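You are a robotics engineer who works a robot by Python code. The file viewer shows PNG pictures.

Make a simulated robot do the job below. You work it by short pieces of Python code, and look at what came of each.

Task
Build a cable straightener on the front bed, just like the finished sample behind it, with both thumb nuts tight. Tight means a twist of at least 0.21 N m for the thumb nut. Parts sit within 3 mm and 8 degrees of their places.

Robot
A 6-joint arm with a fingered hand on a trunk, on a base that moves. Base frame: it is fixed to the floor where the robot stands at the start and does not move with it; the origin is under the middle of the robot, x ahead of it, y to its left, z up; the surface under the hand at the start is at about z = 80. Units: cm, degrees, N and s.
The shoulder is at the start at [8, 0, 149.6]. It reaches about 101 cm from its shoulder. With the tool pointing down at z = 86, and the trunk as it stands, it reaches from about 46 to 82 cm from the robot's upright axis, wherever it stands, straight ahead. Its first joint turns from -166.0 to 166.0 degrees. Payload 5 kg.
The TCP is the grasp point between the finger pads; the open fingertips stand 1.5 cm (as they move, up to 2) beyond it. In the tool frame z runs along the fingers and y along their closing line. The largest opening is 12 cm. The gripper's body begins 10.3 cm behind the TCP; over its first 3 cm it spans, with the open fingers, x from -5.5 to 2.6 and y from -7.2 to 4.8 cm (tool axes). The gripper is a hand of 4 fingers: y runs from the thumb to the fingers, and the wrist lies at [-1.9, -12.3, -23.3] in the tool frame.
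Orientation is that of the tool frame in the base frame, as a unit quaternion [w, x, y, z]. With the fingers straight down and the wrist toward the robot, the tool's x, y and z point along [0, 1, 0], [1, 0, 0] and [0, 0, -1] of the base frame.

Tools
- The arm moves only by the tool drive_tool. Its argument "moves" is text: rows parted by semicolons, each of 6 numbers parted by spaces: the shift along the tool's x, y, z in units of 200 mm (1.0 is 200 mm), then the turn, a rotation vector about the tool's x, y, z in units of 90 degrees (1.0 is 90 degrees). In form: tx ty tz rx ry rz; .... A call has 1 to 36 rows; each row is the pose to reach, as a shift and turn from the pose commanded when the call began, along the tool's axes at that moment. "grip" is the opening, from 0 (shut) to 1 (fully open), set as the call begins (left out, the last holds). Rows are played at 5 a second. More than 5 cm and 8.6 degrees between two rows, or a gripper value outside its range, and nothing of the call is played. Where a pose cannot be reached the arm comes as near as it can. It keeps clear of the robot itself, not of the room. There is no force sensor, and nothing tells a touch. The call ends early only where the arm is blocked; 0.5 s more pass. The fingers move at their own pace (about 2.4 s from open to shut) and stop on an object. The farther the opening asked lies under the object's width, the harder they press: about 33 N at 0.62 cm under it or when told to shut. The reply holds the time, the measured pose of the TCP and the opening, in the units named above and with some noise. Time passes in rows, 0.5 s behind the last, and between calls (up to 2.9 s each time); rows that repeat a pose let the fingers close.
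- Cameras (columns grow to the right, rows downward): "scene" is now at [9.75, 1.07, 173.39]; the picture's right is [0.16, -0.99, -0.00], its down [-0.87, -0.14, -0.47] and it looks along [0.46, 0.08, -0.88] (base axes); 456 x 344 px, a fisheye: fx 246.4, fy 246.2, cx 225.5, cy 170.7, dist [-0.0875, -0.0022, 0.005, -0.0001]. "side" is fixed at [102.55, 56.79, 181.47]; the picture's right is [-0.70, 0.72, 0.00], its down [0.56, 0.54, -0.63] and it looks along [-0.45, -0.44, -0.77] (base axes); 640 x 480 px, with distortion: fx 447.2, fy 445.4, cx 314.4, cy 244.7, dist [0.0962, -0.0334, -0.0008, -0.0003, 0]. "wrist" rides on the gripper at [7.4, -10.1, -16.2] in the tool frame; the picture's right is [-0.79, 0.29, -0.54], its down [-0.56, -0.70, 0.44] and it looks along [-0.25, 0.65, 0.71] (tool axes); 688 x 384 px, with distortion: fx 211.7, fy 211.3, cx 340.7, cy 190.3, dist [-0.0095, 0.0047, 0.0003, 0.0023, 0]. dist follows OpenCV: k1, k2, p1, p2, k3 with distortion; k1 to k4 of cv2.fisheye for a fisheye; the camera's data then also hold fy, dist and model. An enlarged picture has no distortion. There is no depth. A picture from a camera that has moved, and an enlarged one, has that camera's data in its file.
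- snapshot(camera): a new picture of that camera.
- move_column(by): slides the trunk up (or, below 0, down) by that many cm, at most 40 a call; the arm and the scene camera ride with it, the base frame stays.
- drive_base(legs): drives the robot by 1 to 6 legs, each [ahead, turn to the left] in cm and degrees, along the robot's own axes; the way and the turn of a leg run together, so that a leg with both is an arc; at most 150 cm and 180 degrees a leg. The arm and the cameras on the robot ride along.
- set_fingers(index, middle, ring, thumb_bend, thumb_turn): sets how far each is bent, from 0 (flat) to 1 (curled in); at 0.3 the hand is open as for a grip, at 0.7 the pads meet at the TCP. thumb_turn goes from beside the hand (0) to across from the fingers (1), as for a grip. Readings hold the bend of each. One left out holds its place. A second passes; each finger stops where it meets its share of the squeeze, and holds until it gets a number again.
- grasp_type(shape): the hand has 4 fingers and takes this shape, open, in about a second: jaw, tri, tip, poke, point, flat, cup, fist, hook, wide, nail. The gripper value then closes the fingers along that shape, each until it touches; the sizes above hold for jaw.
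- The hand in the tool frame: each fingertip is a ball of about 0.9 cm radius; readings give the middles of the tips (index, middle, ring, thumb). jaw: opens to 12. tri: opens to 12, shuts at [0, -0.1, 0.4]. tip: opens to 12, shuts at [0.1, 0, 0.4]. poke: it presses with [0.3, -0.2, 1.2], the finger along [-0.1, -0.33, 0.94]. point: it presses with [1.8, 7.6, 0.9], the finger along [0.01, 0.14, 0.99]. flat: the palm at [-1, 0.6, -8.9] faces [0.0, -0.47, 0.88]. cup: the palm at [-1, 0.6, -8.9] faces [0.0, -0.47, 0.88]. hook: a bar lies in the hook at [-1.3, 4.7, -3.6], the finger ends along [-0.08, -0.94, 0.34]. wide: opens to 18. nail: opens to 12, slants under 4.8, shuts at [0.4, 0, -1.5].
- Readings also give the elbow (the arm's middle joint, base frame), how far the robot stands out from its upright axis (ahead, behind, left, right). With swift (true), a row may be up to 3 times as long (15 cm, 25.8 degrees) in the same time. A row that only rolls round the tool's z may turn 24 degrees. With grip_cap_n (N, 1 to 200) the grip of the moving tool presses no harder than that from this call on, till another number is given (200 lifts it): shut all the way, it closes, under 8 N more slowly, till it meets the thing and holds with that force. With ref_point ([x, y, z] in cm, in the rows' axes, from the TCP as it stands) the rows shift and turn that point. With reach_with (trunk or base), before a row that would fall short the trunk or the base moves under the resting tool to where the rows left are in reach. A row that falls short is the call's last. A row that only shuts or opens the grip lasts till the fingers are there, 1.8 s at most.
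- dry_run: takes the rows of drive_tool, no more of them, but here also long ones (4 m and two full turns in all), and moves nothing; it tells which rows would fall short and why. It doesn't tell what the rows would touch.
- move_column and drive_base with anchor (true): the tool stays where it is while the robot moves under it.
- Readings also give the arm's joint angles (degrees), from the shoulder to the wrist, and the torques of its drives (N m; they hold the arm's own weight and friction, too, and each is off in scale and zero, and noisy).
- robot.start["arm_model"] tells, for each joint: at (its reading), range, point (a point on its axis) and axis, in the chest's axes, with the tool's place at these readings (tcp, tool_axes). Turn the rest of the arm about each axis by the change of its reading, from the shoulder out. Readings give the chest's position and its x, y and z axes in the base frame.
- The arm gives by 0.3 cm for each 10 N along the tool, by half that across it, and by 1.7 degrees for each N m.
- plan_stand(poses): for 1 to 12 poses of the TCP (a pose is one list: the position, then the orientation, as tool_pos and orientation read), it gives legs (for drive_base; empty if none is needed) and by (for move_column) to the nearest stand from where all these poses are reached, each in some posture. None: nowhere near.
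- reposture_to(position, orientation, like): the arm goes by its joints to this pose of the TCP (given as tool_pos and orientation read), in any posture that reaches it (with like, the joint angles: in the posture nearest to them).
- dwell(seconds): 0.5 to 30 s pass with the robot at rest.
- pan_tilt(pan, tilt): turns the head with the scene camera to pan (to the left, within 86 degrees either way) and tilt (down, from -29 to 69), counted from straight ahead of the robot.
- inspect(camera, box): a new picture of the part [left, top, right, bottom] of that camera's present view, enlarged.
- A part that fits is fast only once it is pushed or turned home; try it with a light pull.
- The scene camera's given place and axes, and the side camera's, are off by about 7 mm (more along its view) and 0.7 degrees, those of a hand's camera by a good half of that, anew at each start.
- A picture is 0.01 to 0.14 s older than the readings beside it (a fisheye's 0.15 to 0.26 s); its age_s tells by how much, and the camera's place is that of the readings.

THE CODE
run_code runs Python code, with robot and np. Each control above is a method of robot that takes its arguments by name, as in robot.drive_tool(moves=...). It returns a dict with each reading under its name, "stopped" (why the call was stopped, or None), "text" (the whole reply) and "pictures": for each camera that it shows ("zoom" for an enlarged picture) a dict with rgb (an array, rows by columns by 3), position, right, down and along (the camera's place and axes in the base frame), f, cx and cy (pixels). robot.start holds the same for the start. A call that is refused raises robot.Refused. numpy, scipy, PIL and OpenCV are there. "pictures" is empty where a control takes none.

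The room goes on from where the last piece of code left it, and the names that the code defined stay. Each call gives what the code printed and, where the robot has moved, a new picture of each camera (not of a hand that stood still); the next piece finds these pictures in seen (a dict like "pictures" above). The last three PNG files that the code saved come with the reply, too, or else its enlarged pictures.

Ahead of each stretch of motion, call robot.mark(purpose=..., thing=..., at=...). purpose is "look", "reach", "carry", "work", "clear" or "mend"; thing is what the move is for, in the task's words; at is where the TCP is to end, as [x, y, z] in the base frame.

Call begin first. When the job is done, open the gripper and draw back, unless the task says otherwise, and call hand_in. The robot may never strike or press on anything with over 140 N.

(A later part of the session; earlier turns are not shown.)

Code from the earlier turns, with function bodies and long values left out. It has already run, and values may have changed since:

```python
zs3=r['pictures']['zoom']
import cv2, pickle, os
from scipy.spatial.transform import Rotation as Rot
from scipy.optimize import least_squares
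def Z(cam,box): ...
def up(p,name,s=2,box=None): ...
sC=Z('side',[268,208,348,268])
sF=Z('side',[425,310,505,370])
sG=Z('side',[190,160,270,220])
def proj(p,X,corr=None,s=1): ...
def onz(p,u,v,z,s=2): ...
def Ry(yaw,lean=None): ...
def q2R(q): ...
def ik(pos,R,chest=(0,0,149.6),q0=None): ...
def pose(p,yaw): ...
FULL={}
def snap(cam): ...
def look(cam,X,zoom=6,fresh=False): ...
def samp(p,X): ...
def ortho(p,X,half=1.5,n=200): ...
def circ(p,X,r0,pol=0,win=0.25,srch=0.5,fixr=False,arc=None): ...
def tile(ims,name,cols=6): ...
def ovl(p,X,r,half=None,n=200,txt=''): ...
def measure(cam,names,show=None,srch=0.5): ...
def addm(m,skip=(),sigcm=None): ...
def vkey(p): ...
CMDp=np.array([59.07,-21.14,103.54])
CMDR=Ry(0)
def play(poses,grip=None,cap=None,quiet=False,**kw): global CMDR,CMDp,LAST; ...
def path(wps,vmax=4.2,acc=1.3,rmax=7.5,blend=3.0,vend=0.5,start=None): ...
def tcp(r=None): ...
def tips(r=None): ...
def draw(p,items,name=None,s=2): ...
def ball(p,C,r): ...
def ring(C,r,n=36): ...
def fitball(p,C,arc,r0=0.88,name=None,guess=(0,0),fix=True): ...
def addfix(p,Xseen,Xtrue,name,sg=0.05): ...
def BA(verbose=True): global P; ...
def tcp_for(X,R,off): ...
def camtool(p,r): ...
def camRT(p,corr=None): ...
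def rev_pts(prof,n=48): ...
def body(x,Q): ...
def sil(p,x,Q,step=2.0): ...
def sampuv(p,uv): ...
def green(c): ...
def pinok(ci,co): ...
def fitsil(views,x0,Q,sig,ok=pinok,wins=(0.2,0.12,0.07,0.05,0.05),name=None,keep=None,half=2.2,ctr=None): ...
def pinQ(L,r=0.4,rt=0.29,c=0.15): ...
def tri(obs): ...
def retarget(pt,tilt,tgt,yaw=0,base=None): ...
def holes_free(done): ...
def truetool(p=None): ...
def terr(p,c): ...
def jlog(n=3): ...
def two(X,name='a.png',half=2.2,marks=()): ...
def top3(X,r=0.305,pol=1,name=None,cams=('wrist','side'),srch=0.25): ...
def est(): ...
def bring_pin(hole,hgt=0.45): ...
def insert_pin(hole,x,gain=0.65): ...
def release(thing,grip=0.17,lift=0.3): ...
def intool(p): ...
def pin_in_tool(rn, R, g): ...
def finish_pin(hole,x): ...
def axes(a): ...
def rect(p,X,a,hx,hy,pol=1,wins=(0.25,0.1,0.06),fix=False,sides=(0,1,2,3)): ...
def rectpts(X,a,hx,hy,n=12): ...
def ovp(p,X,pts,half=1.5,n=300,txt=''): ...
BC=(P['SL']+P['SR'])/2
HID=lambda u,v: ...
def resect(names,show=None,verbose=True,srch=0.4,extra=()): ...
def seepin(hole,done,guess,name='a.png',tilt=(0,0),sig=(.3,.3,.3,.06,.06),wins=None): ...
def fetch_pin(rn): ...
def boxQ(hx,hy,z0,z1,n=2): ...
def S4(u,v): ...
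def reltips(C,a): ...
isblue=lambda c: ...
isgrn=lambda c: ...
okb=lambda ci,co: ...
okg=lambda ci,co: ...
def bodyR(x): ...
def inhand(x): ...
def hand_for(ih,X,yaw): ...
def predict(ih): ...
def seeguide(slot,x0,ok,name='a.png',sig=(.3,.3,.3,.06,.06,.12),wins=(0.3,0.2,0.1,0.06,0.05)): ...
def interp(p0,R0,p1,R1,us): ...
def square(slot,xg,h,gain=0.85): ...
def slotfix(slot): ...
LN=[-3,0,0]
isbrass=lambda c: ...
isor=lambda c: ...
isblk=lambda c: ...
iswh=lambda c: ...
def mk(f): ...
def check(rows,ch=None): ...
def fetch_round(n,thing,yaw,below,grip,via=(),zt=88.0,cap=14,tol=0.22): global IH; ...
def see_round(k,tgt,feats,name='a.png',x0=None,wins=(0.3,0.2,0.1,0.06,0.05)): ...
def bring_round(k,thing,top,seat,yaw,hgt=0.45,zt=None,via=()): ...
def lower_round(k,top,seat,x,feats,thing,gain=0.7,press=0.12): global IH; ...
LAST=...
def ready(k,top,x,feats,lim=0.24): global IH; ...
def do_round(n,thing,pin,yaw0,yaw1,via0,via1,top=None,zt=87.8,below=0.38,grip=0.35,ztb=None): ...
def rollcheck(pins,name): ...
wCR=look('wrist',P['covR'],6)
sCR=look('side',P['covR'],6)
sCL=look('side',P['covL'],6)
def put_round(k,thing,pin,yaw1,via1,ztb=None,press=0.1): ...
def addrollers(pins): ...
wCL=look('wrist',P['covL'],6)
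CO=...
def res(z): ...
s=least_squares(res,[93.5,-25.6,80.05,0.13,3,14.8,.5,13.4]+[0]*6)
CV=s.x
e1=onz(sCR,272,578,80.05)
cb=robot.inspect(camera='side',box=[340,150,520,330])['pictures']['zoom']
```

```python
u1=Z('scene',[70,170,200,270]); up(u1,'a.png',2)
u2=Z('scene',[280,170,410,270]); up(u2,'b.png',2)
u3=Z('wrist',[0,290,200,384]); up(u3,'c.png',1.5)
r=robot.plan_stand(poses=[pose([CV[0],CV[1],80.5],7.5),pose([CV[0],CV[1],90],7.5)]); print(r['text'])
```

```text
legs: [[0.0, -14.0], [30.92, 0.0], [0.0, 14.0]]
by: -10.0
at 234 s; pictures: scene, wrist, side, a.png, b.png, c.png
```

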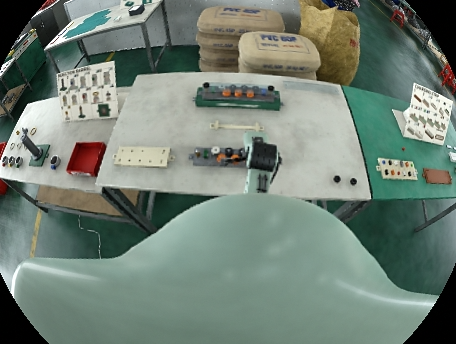

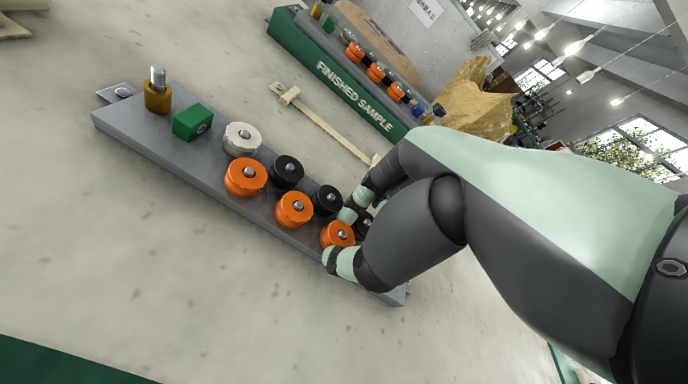

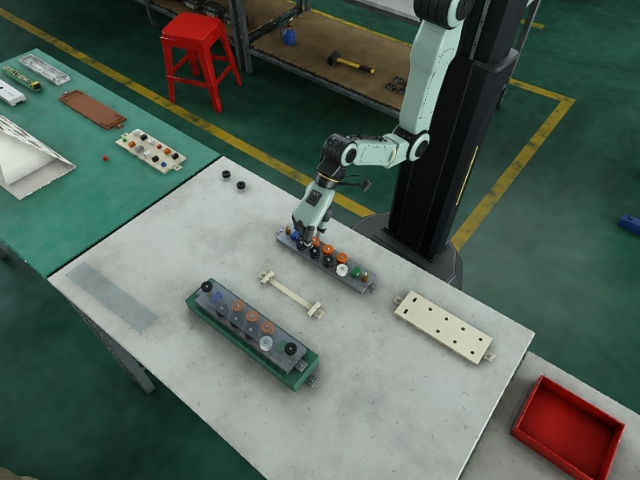

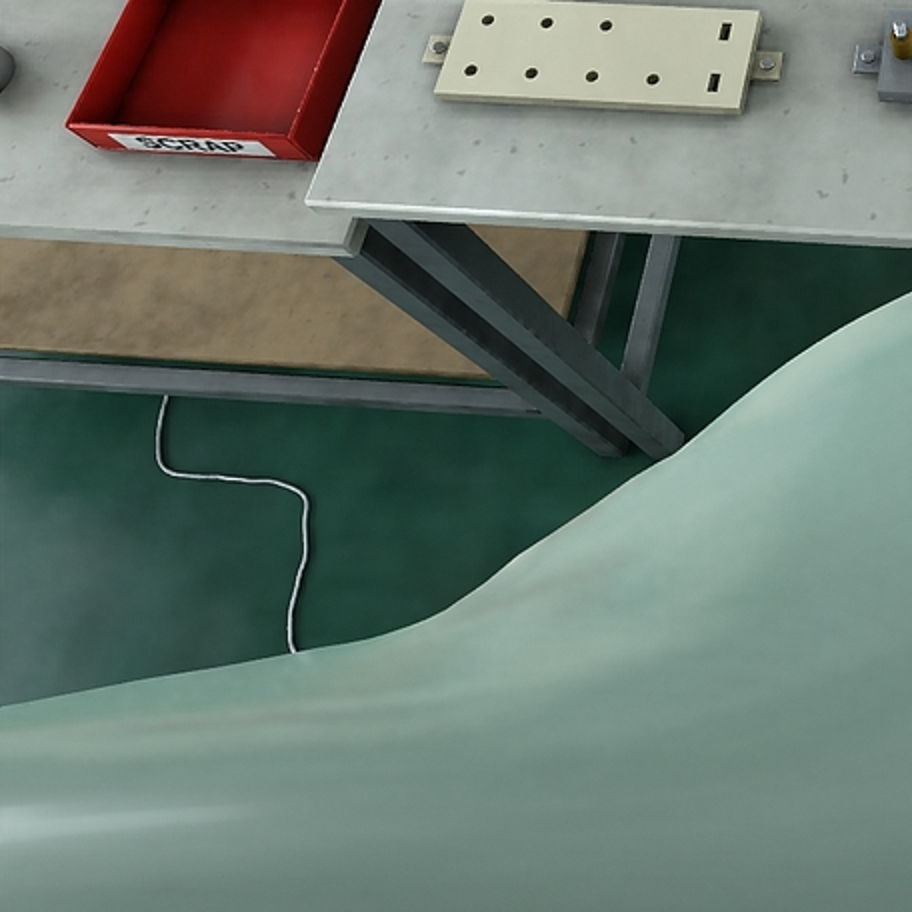

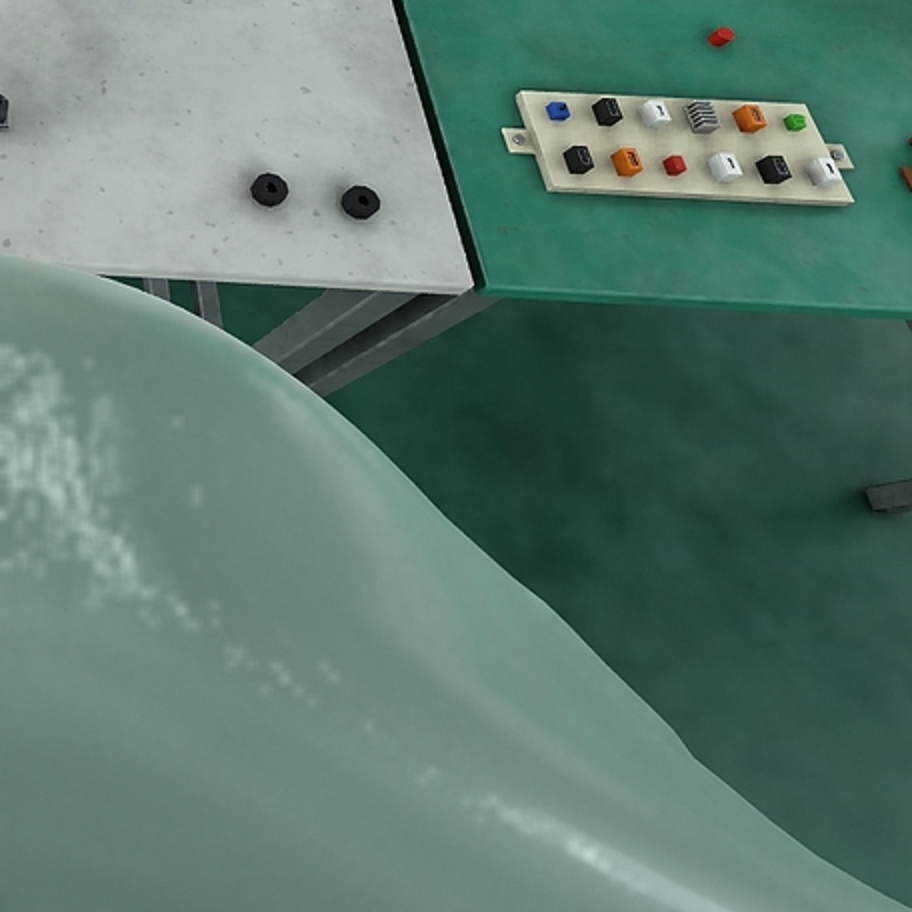

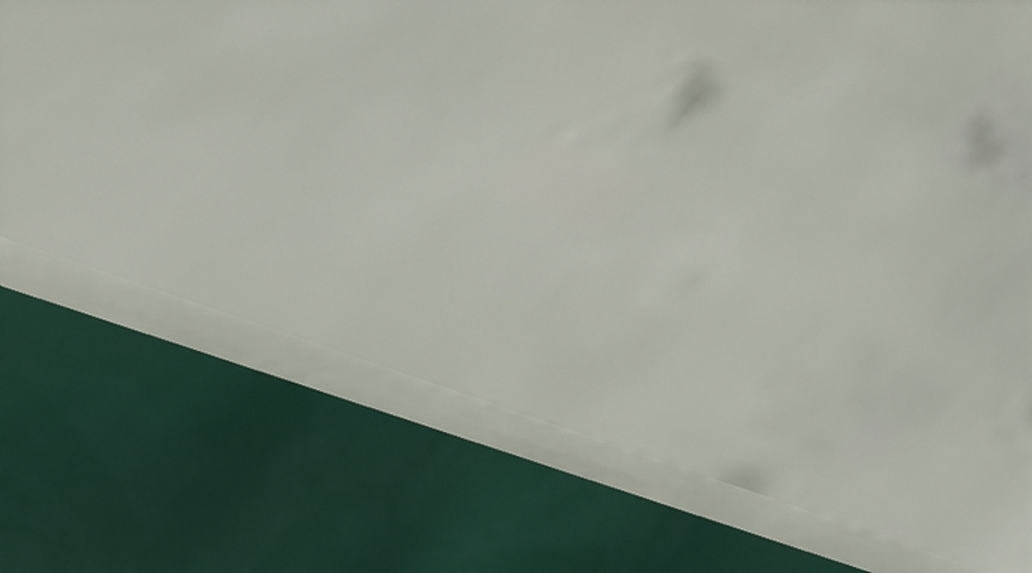

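```python
release('orange roller',grip=0.3,lift=0.3)
CA=CV[3]; CX,CY=axes(CA); CC=np.array([CV[0],CV[1],80.0])
RC=Ry(np.degrees(CA),[-1,0,0])
robot.mark(purpose='reach',thing='clear cover',at=[round(CC[0],1),round(CC[1],1),81.3])
rows=path([(np.array([CMDp[0],CMDp[1],88.3]),CMDR),(np.array([55,-8,88.5]),CMDR),(np.array([CC[0]-22.5,CC[1],86.5]),RC)],blend=3.5,vend=0.5); print(check(rows))
play(rows,grip=0.6)
addrollers(['H1','H2','H3','H4','G1','G2','G3'])
sb=look('side',BC+[0,0,1],3.2); up(sb,'a.png',2)
def chestT(r): return np.array(r['chest position']),np.array(r['chest axes']).T
def ride(r):
    global CMDp,CMDR,LAST
    c0,A0=chestT(LAST); c1,A1=chestT(r); a=np.arctan2(A1[1,0],A1[0,0])-np.arctan2(A0[1,0],A0[0,0]); D=Rot.from_rotvec([0,0,a]).as_matrix()
    CMDp=c1+D@(CMDp-c0); CMDR=D@CMDR; LAST=r; FULL.clear(); print('ride',np.round(c1-c0,2),round(np.degrees(a),2),'err',np.round(np.array(r['tool_pos'])-CMDp,2),r['stopped'])
r=robot.grasp_type(shape='tri'); LAST=r; print(r['fingertips'],r['opening'])
r=robot.drive_base(legs=[[22.5,0]]); ride(r); print(r['text'])
```

```text
(np.float64(0.0), array([  3.,  -1.,  52.,   5., -91., -36.]), array([ 26.,  48., 127.,  22., -68.,  -7.]))
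t 238.2 pos [71.06, -25.89, 86.65] err [-0.17  0.03  0.15] rot [-0.07  0.02  0.04] open 7.0 tips [0.02, 4.5, 0.45] [-0.03, -4.58, 0.36] tq [1.14, 28.58, -0.5, 10.37, 1.02, 1.18, 0.12]
H1 [ 0.07 -0.01] 1.496 0.006
H2 [-0.03 -0.01] 1.493 0.013
H3 [-0.04 -0.04] 1.489 0.012
H4 [ 0.04 -0.03] 1.492 0.008
G1 [-0.01  0.  ] 1.49 0.01
G2 [-0.06  0.01] 1.491 0.011
G3 [ 0.02 -0.04] 1.49 0.009
[[1.08, 6.81, 0.42], [-1.24, 6.22, 0.57], [-3.23, -0.77, -6.51], [0.06, -6.89, 0.2]] 11.18
ride [21.65  0.08  0.08] 0.14 err [-0.02  0.13  0.29] None
time_s: 241.2
tool_pos: [92.92, -25.52, 86.87]
orientation: [0.006, 0.659, 0.752, 0.007]
opening: 11.26
shape: tri
bend: [0.3, 0.3, 0.95, 0.34, 0.98]
fingertips: [[1.05, 6.91, 0.35], [-1.21, 6.74, 0.39], [-3.23, -0.77, -6.51], [0.01, -6.96, 0.17]]
joint angles: [26.1, 47.6, 0.0, 52.0, 21.5, -68.1, -36.0]
joint torques: [0.86, 28.09, -1.31, 10.58, 1.02, 1.41, 0.03]
elbow: [50.12, -14.56, 107.87]
trunk travel left (down, up): [-60.5, 23.5]
robot x, y, heading: [12.81, 0.21, 0.0]
stands out: [89.5, 29.6, 33.8, 35.0]
chest position: [12.53, 0.02, 132.54]
chest axes: [[1.0, 0.0024, 0.0013], [-0.0024, 1.0, 0.0001], [-0.0013, -0.0001, 1.0]]
head pan, tilt: [9.2, 61.9]
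at 242 s; pictures: scene, wrist, side, a.png
```

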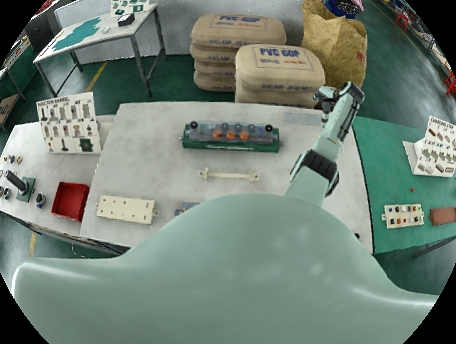

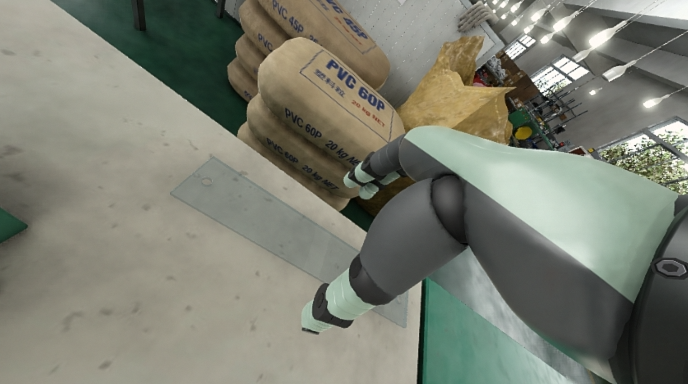

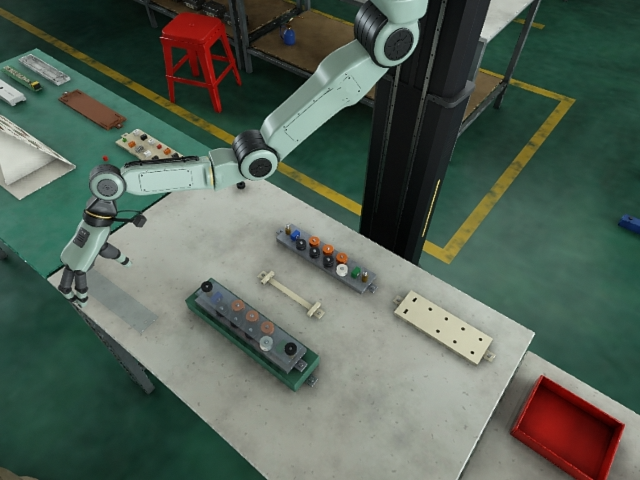

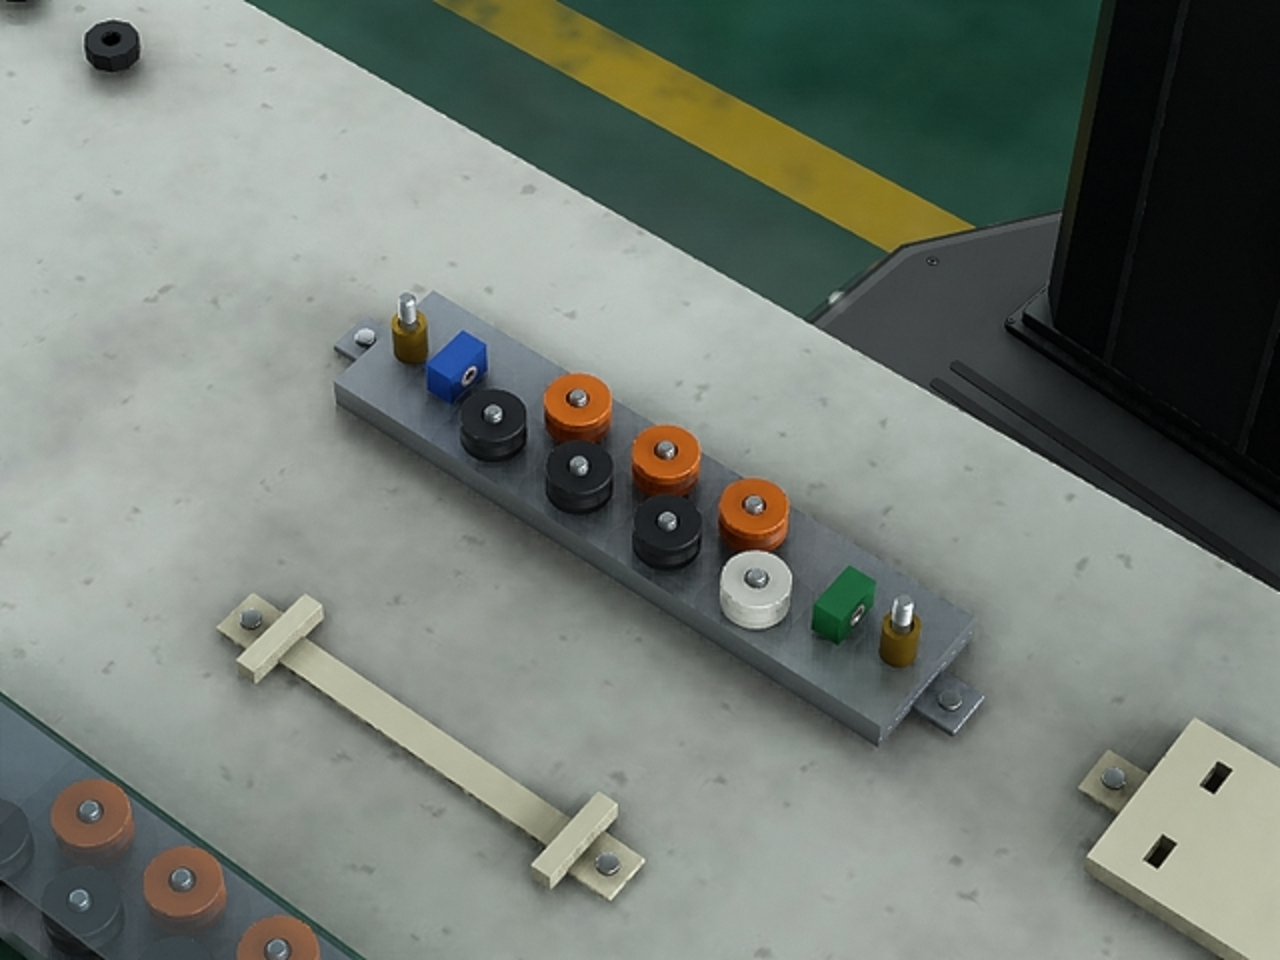

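```python
B3=np.array([-0.02,0.12,0.15])
g=CC+[0,0,1.36]-RC@[-0.03,-0.03,0]
play(path([(g-B3+[0,0,2.5],RC),(g-B3+[0,0,0.55],RC)],vend=0.25,acc=0.6)+[(g-B3+[0,0,0.55],RC)],grip=0.6)
print(LAST['fingertips'])
CQ=boxQ(2.8,14.8,0,0.5)
def edgefit(views,x0,sig,wins=(0.3,0.15,0.08,0.06),name=None,ok=None,free_view=True):
    """fit the cover's outline; each view is a picture"""
    ok=ok or (lambda ci,co:~green(co)&(co.mean(-1)>70)&(ci.mean(-1)>70)&(ci.mean(-1)<co.mean(-1)))
    keep=lambda p,S:(S[:,3]>8)&(S[:,3]<p['rgb'].shape[1]-8)&(S[:,4]>8)&(S[:,4]<p['rgb'].shape[0]-8)
    x,sd,n,e=fitsil(views,x0,CQ,sig,ok=ok,wins=wins,keep=keep)
    if name:
        ims=[]
        for p in views:
            im=np.zeros((480,688,3),np.uint8); m=p['rgb'].copy()
            for uv in sil(p,x,CQ,8)[:,3:5]: cv2.circle(m,(int(round(uv[0])),int(round(uv[1]))),1,(255,0,0),-1)
            im[:m.shape[0],:m.shape[1]]=m; ims.append(im)
        tile(ims,name,2)
    return x,sd,n,e
vs=[look('side',CC+13*CY,6),look('side',CC-13*CY,6)]
xs,sd,n,e=edgefit(vs,[*CC,0,0,CA],[.3,.3,.02,.002,.002,.02]); print(np.round(xs,3),np.degrees(xs[5]),n,e)
vw=[look('wrist',CC+12*CY,5),look('wrist',CC+3*CY,5),look('wrist',CC-13*CY,5)]
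xw,sd,n,e=edgefit(vw,xs,[.3,.3,.3,.003,.003,.02],name='a.png'); print(np.round(xw,3),np.degrees(xw[5]),n,e,sd)
print('tips rel. cover by hand camera',reltips(xw[:3],xw[5]),'by readings',[np.round([(t-xs[:3])@CX,(t-xs[:3])@CY,t[2]-80],2) for t in tips()[[0,1,3]]])
p=look('side',CC+[0,0,1],6); up(p,'b.png')
```

```text
t 245.0 pos [93.94, -25.95, 81.7] err [ 0.16  0.06 -0.06] rot [-0.07  0.02  0.04] open 7.06 tips [1.21, 4.39, 0.46] [-0.03, -4.5, 0.31] tq [1.5, 29.47, -0.93, 10.74, 0.99, 1.28, 0.07]
[[1.21, 4.39, 0.46], [-1.04, 4.59, 0.36], [-3.23, -0.77, -6.51], [-0.03, -4.5, 0.31]]
[ 9.3737e+01 -2.5871e+01  7.9985e+01 -2.0000e-03  3.0000e-03  1.3100e-01] 7.5005048840674275 [838, 450] 0.008025703059333426
[ 9.3788e+01 -2.5841e+01  8.0004e+01  1.0000e-03 -1.0000e-03  1.3000e-01] 7.451757218196486 [511, 400, 298] 0.002592376032689652 [0.00306274 0.00818111 0.00629309 0.00127663 0.00073778 0.00040239]
tips rel. cover by hand camera [array([4.61, 1.09, 1.46]), array([-4.28, -0.17,  1.46])] by readings [array([4.59, 1.11, 1.31]), array([ 4.79, -1.14,  1.42]), array([-4.3 , -0.14,  1.31])]
at 245 s; pictures: scene, wrist, side, a.png, b.png
```

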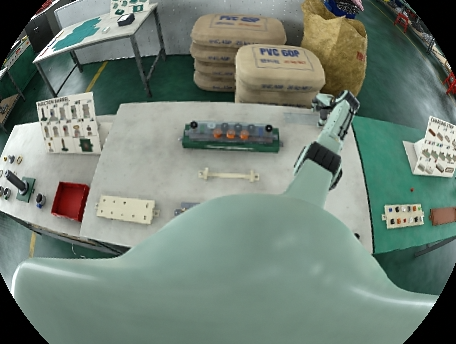

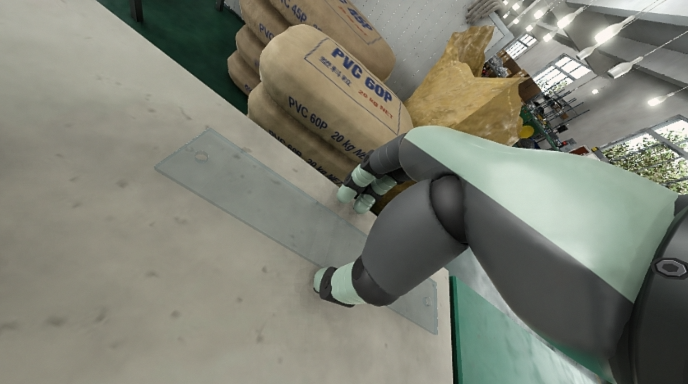

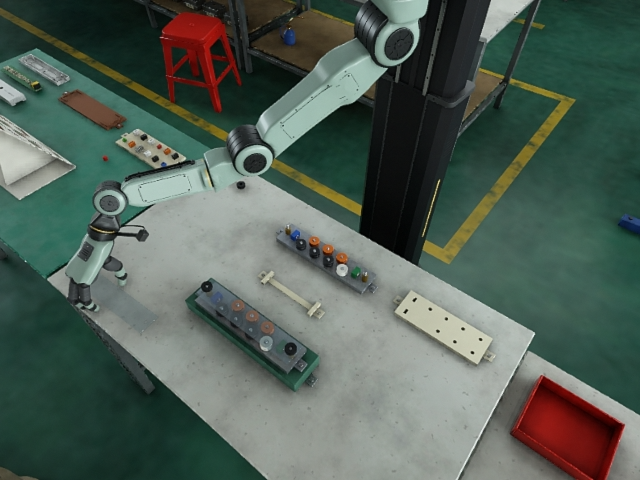

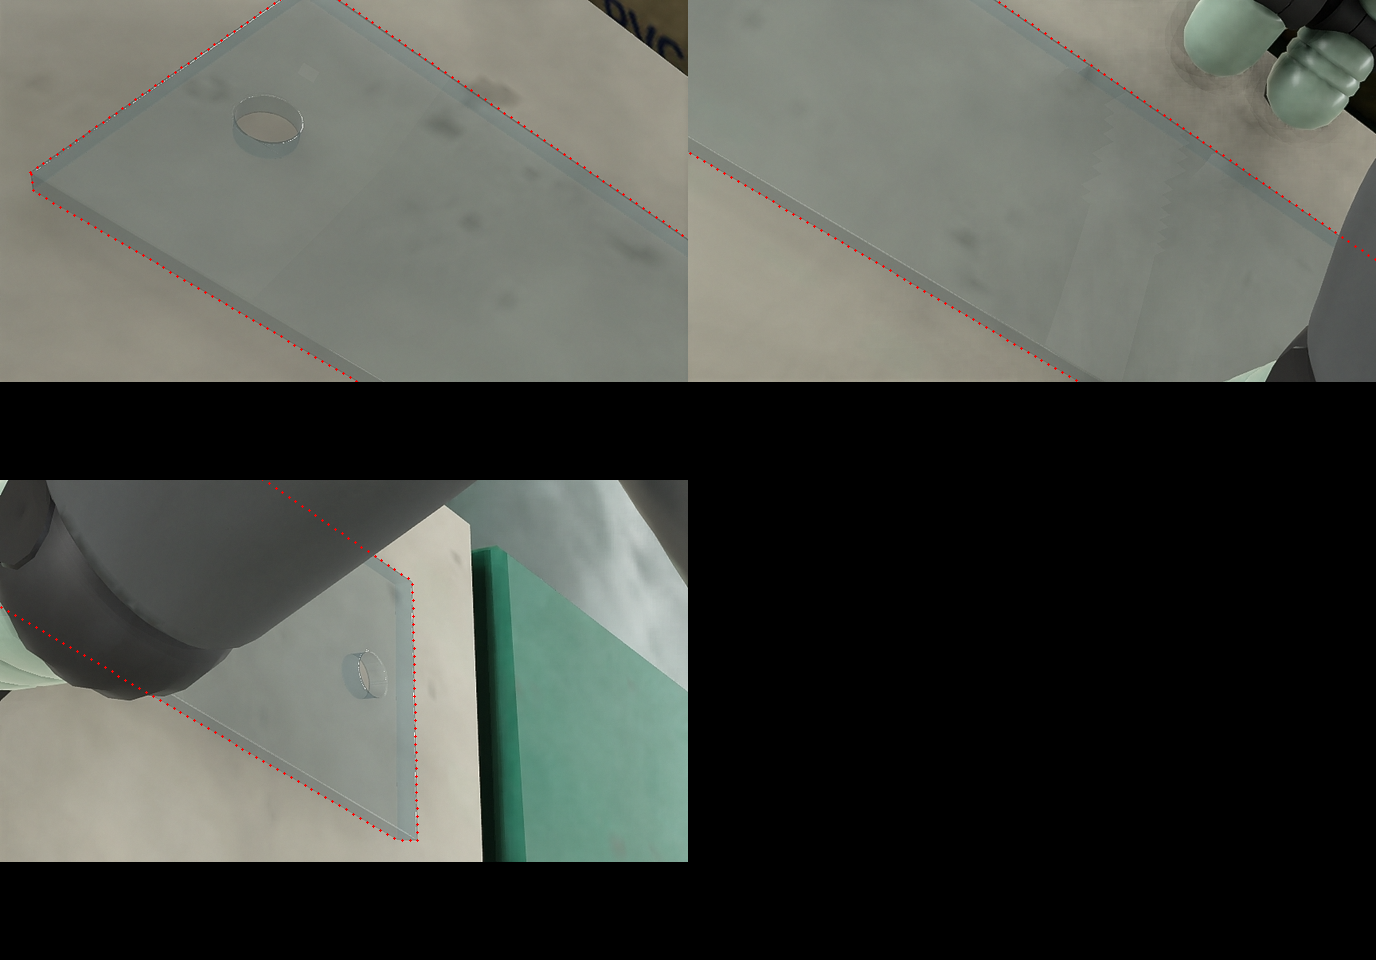

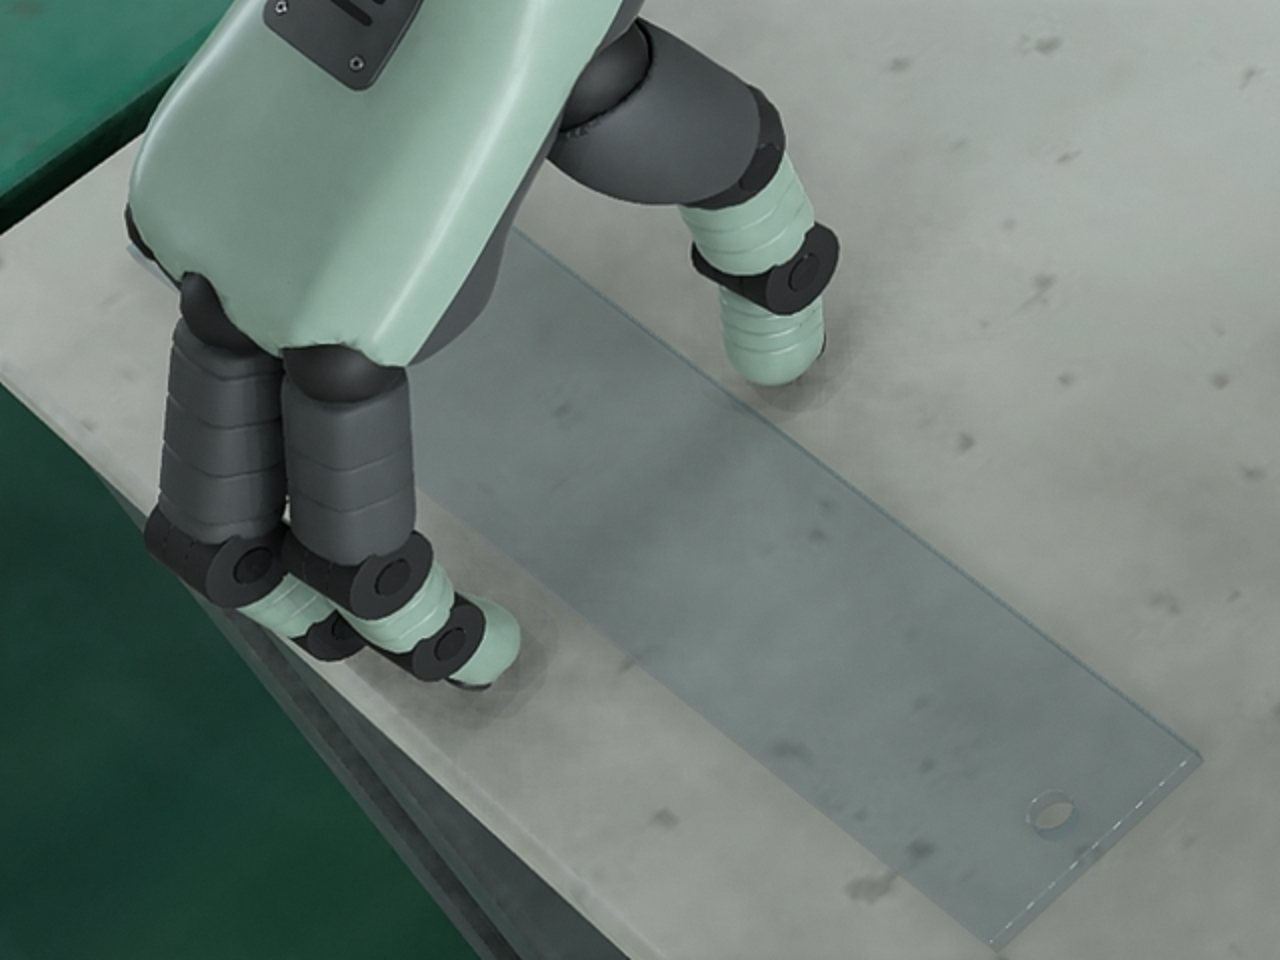

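```python
c=CMDp-0.15*CX+0.1*CY
play([(c-[0,0,z],RC) for z in [0.25,0.5,0.75,0.95,0.95]],grip=0.53)
print(LAST['fingertips'])
def covw(x0,name='a.png',sig=[.3,.3,.3,.003,.003,.02],wins=(0.3,0.15,0.08,0.06)):
    vw=[look('wrist',body(x0,np.array([0,s,0.])),5) for s in (12,3,-13)]
    xw,sd,n,e=edgefit(vw,x0,sig,name=name,wins=wins); print('cover',np.round(xw[:3],2),np.round(np.degrees(xw[3:]),2),n,round(e,4)); return xw
def tipsrel(xw):
    t_,R_=truetool(); T=t_+np.array(LAST['fingertips'])@R_.T; return np.round((T[[0,1,3]]-xw[:3])@bodyR(xw),2).tolist()
xw=covw(xs); print(tipsrel(xw))
p=look('side',CC+[0,0,1],6); up(p,'b.png',3,box=[150,100,500,400])
```

```text
t 246.5 pos [94.01, -26.0, 81.5] err [ 0.4  -0.07  0.69] rot [-0.    0.27  0.04] open 6.26 tips [1.14, 4.09, 0.47] [0.05, -4.09, 0.32] tq [1.65, 21.94, -1.1, 5.98, -0.16, 0.27, 0.06]
[[1.14, 4.09, 0.47], [-1.17, 4.02, 0.49], [-3.23, -0.77, -6.51], [0.05, -4.09, 0.32]]
cover [ 93.97 -25.79  80.15] [-0.01  0.05  7.51] [498, 383, 297] 0.0021
[[4.24, 1.01, 1.07], [4.17, -1.3, 1.05], [-3.94, -0.07, 1.11]]
at 246 s; pictures: scene, wrist, side, a.png, b.png
```

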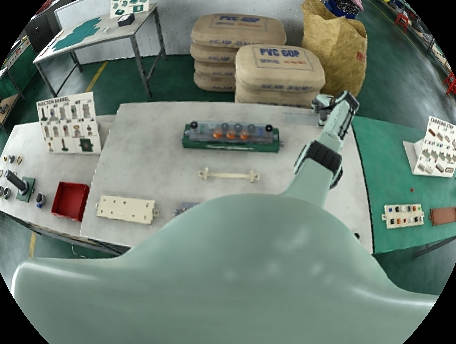

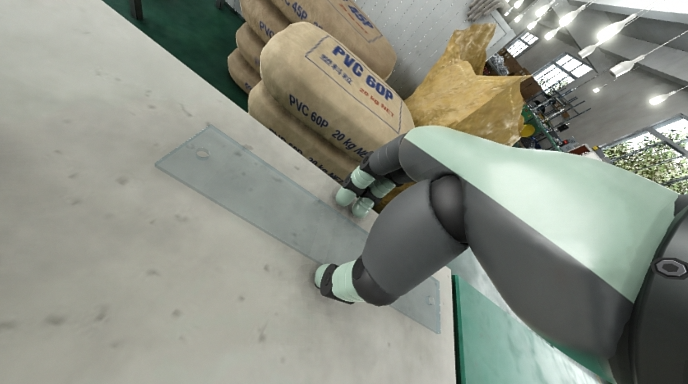

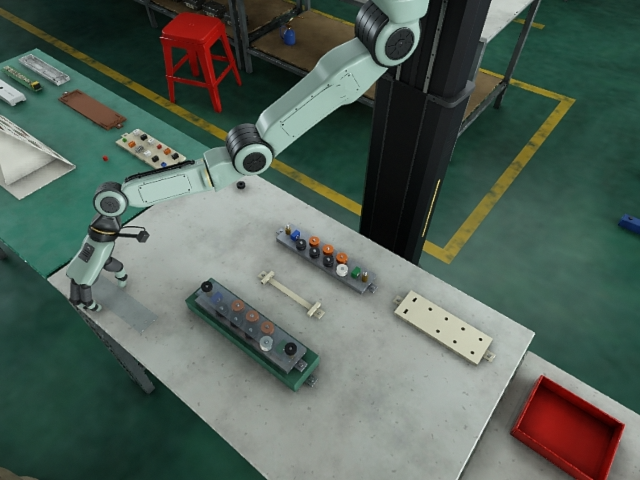

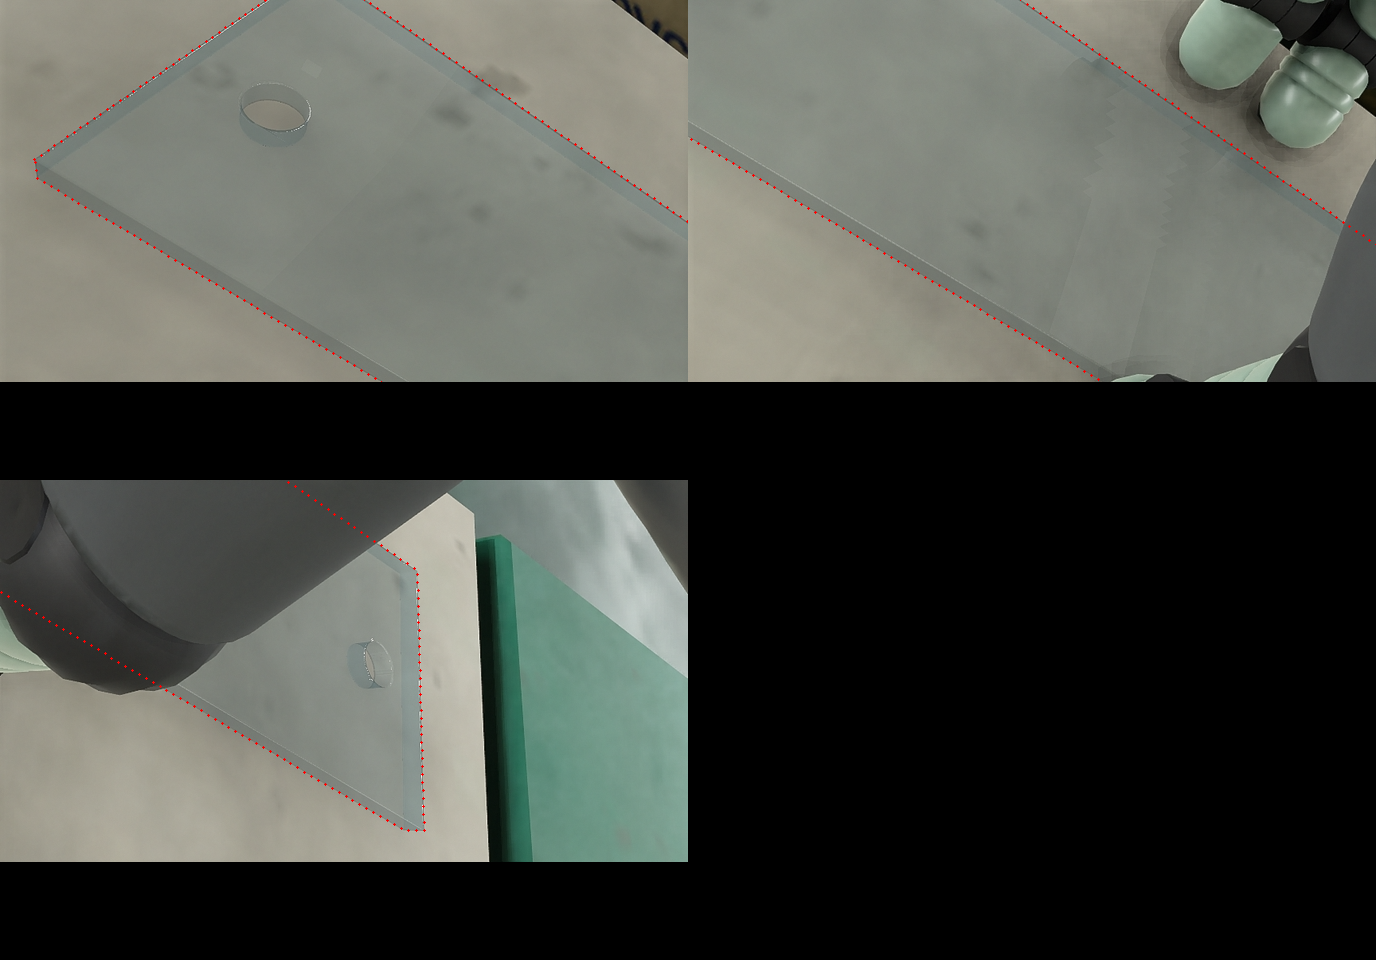

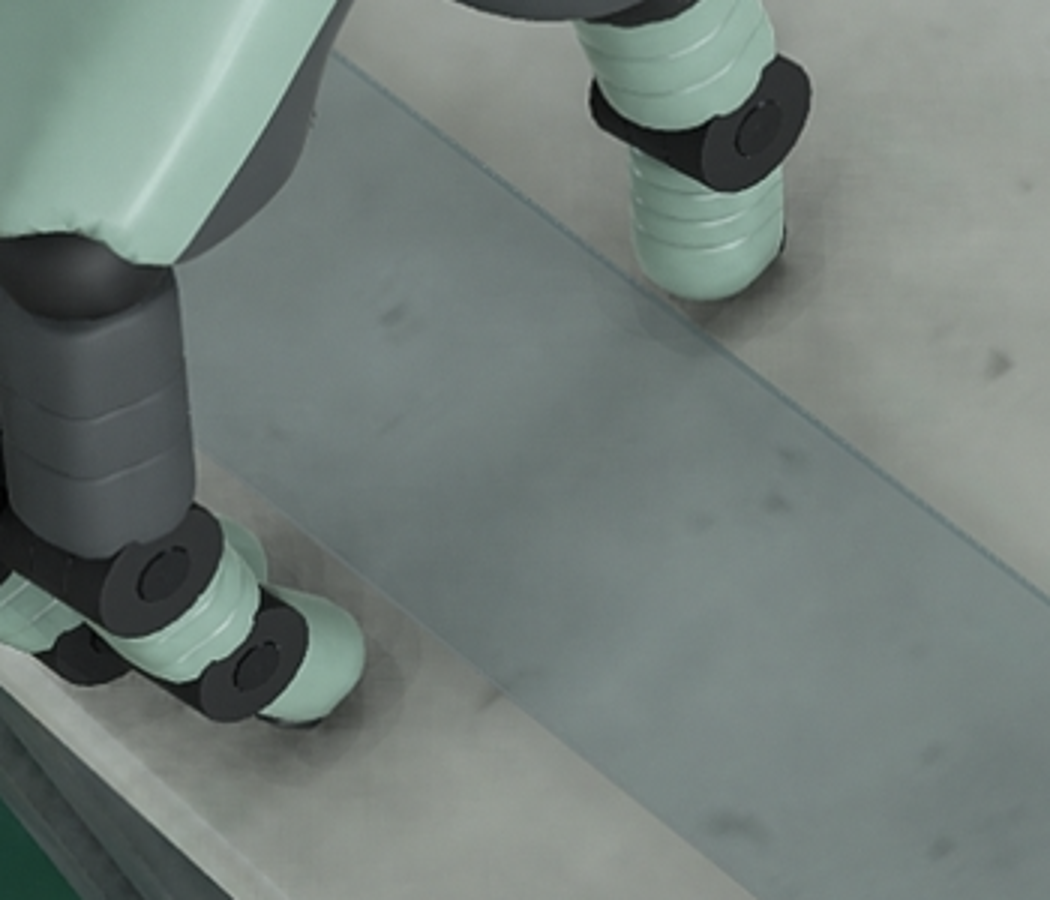

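```python
c=CMDp+[0,0,0.3]
play([(c,RC)],grip=0,cap=7,quiet=True)
play([(c,RC)],grip=0)
print(LAST['fingertips'],LAST['bend'])
xw=covw(xw); print(tipsrel(xw))
p=look('side',CC+[0,0,1],6); up(p,'b.png',3,box=[150,100,500,400])
p=look('wrist',CC+3*CX+[0,0,.5],6); up(p,'c.png',2)
```

```text
t 248.1 pos [93.89, -26.02, 81.53] err [ 0.28 -0.09  0.42] rot [-0.07  0.02  0.04] open 4.44 tips [1.13, 2.78, 0.46] [0.01, -3.56, 0.38] tq [0.74, 25.46, -0.88, 9.25, 0.75, 1.11, 0.13]
[[1.13, 2.78, 0.46], [-1.12, 2.79, 0.43], [-3.34, -0.83, -6.95], [0.01, -3.56, 0.38]] [0.58, 0.57, 0.97, 0.54, 1.0]
cover [ 93.71 -26.13  80.2 ] [-0.11 -1.69  7.18] [179, 41, 216] 0.0133
[[2.9, 1.31, 0.9], [2.92, -0.94, 1.0], [-3.44, 0.15, 0.93]]
at 248 s; pictures: scene, wrist, side, a.png, b.png, c.png
```

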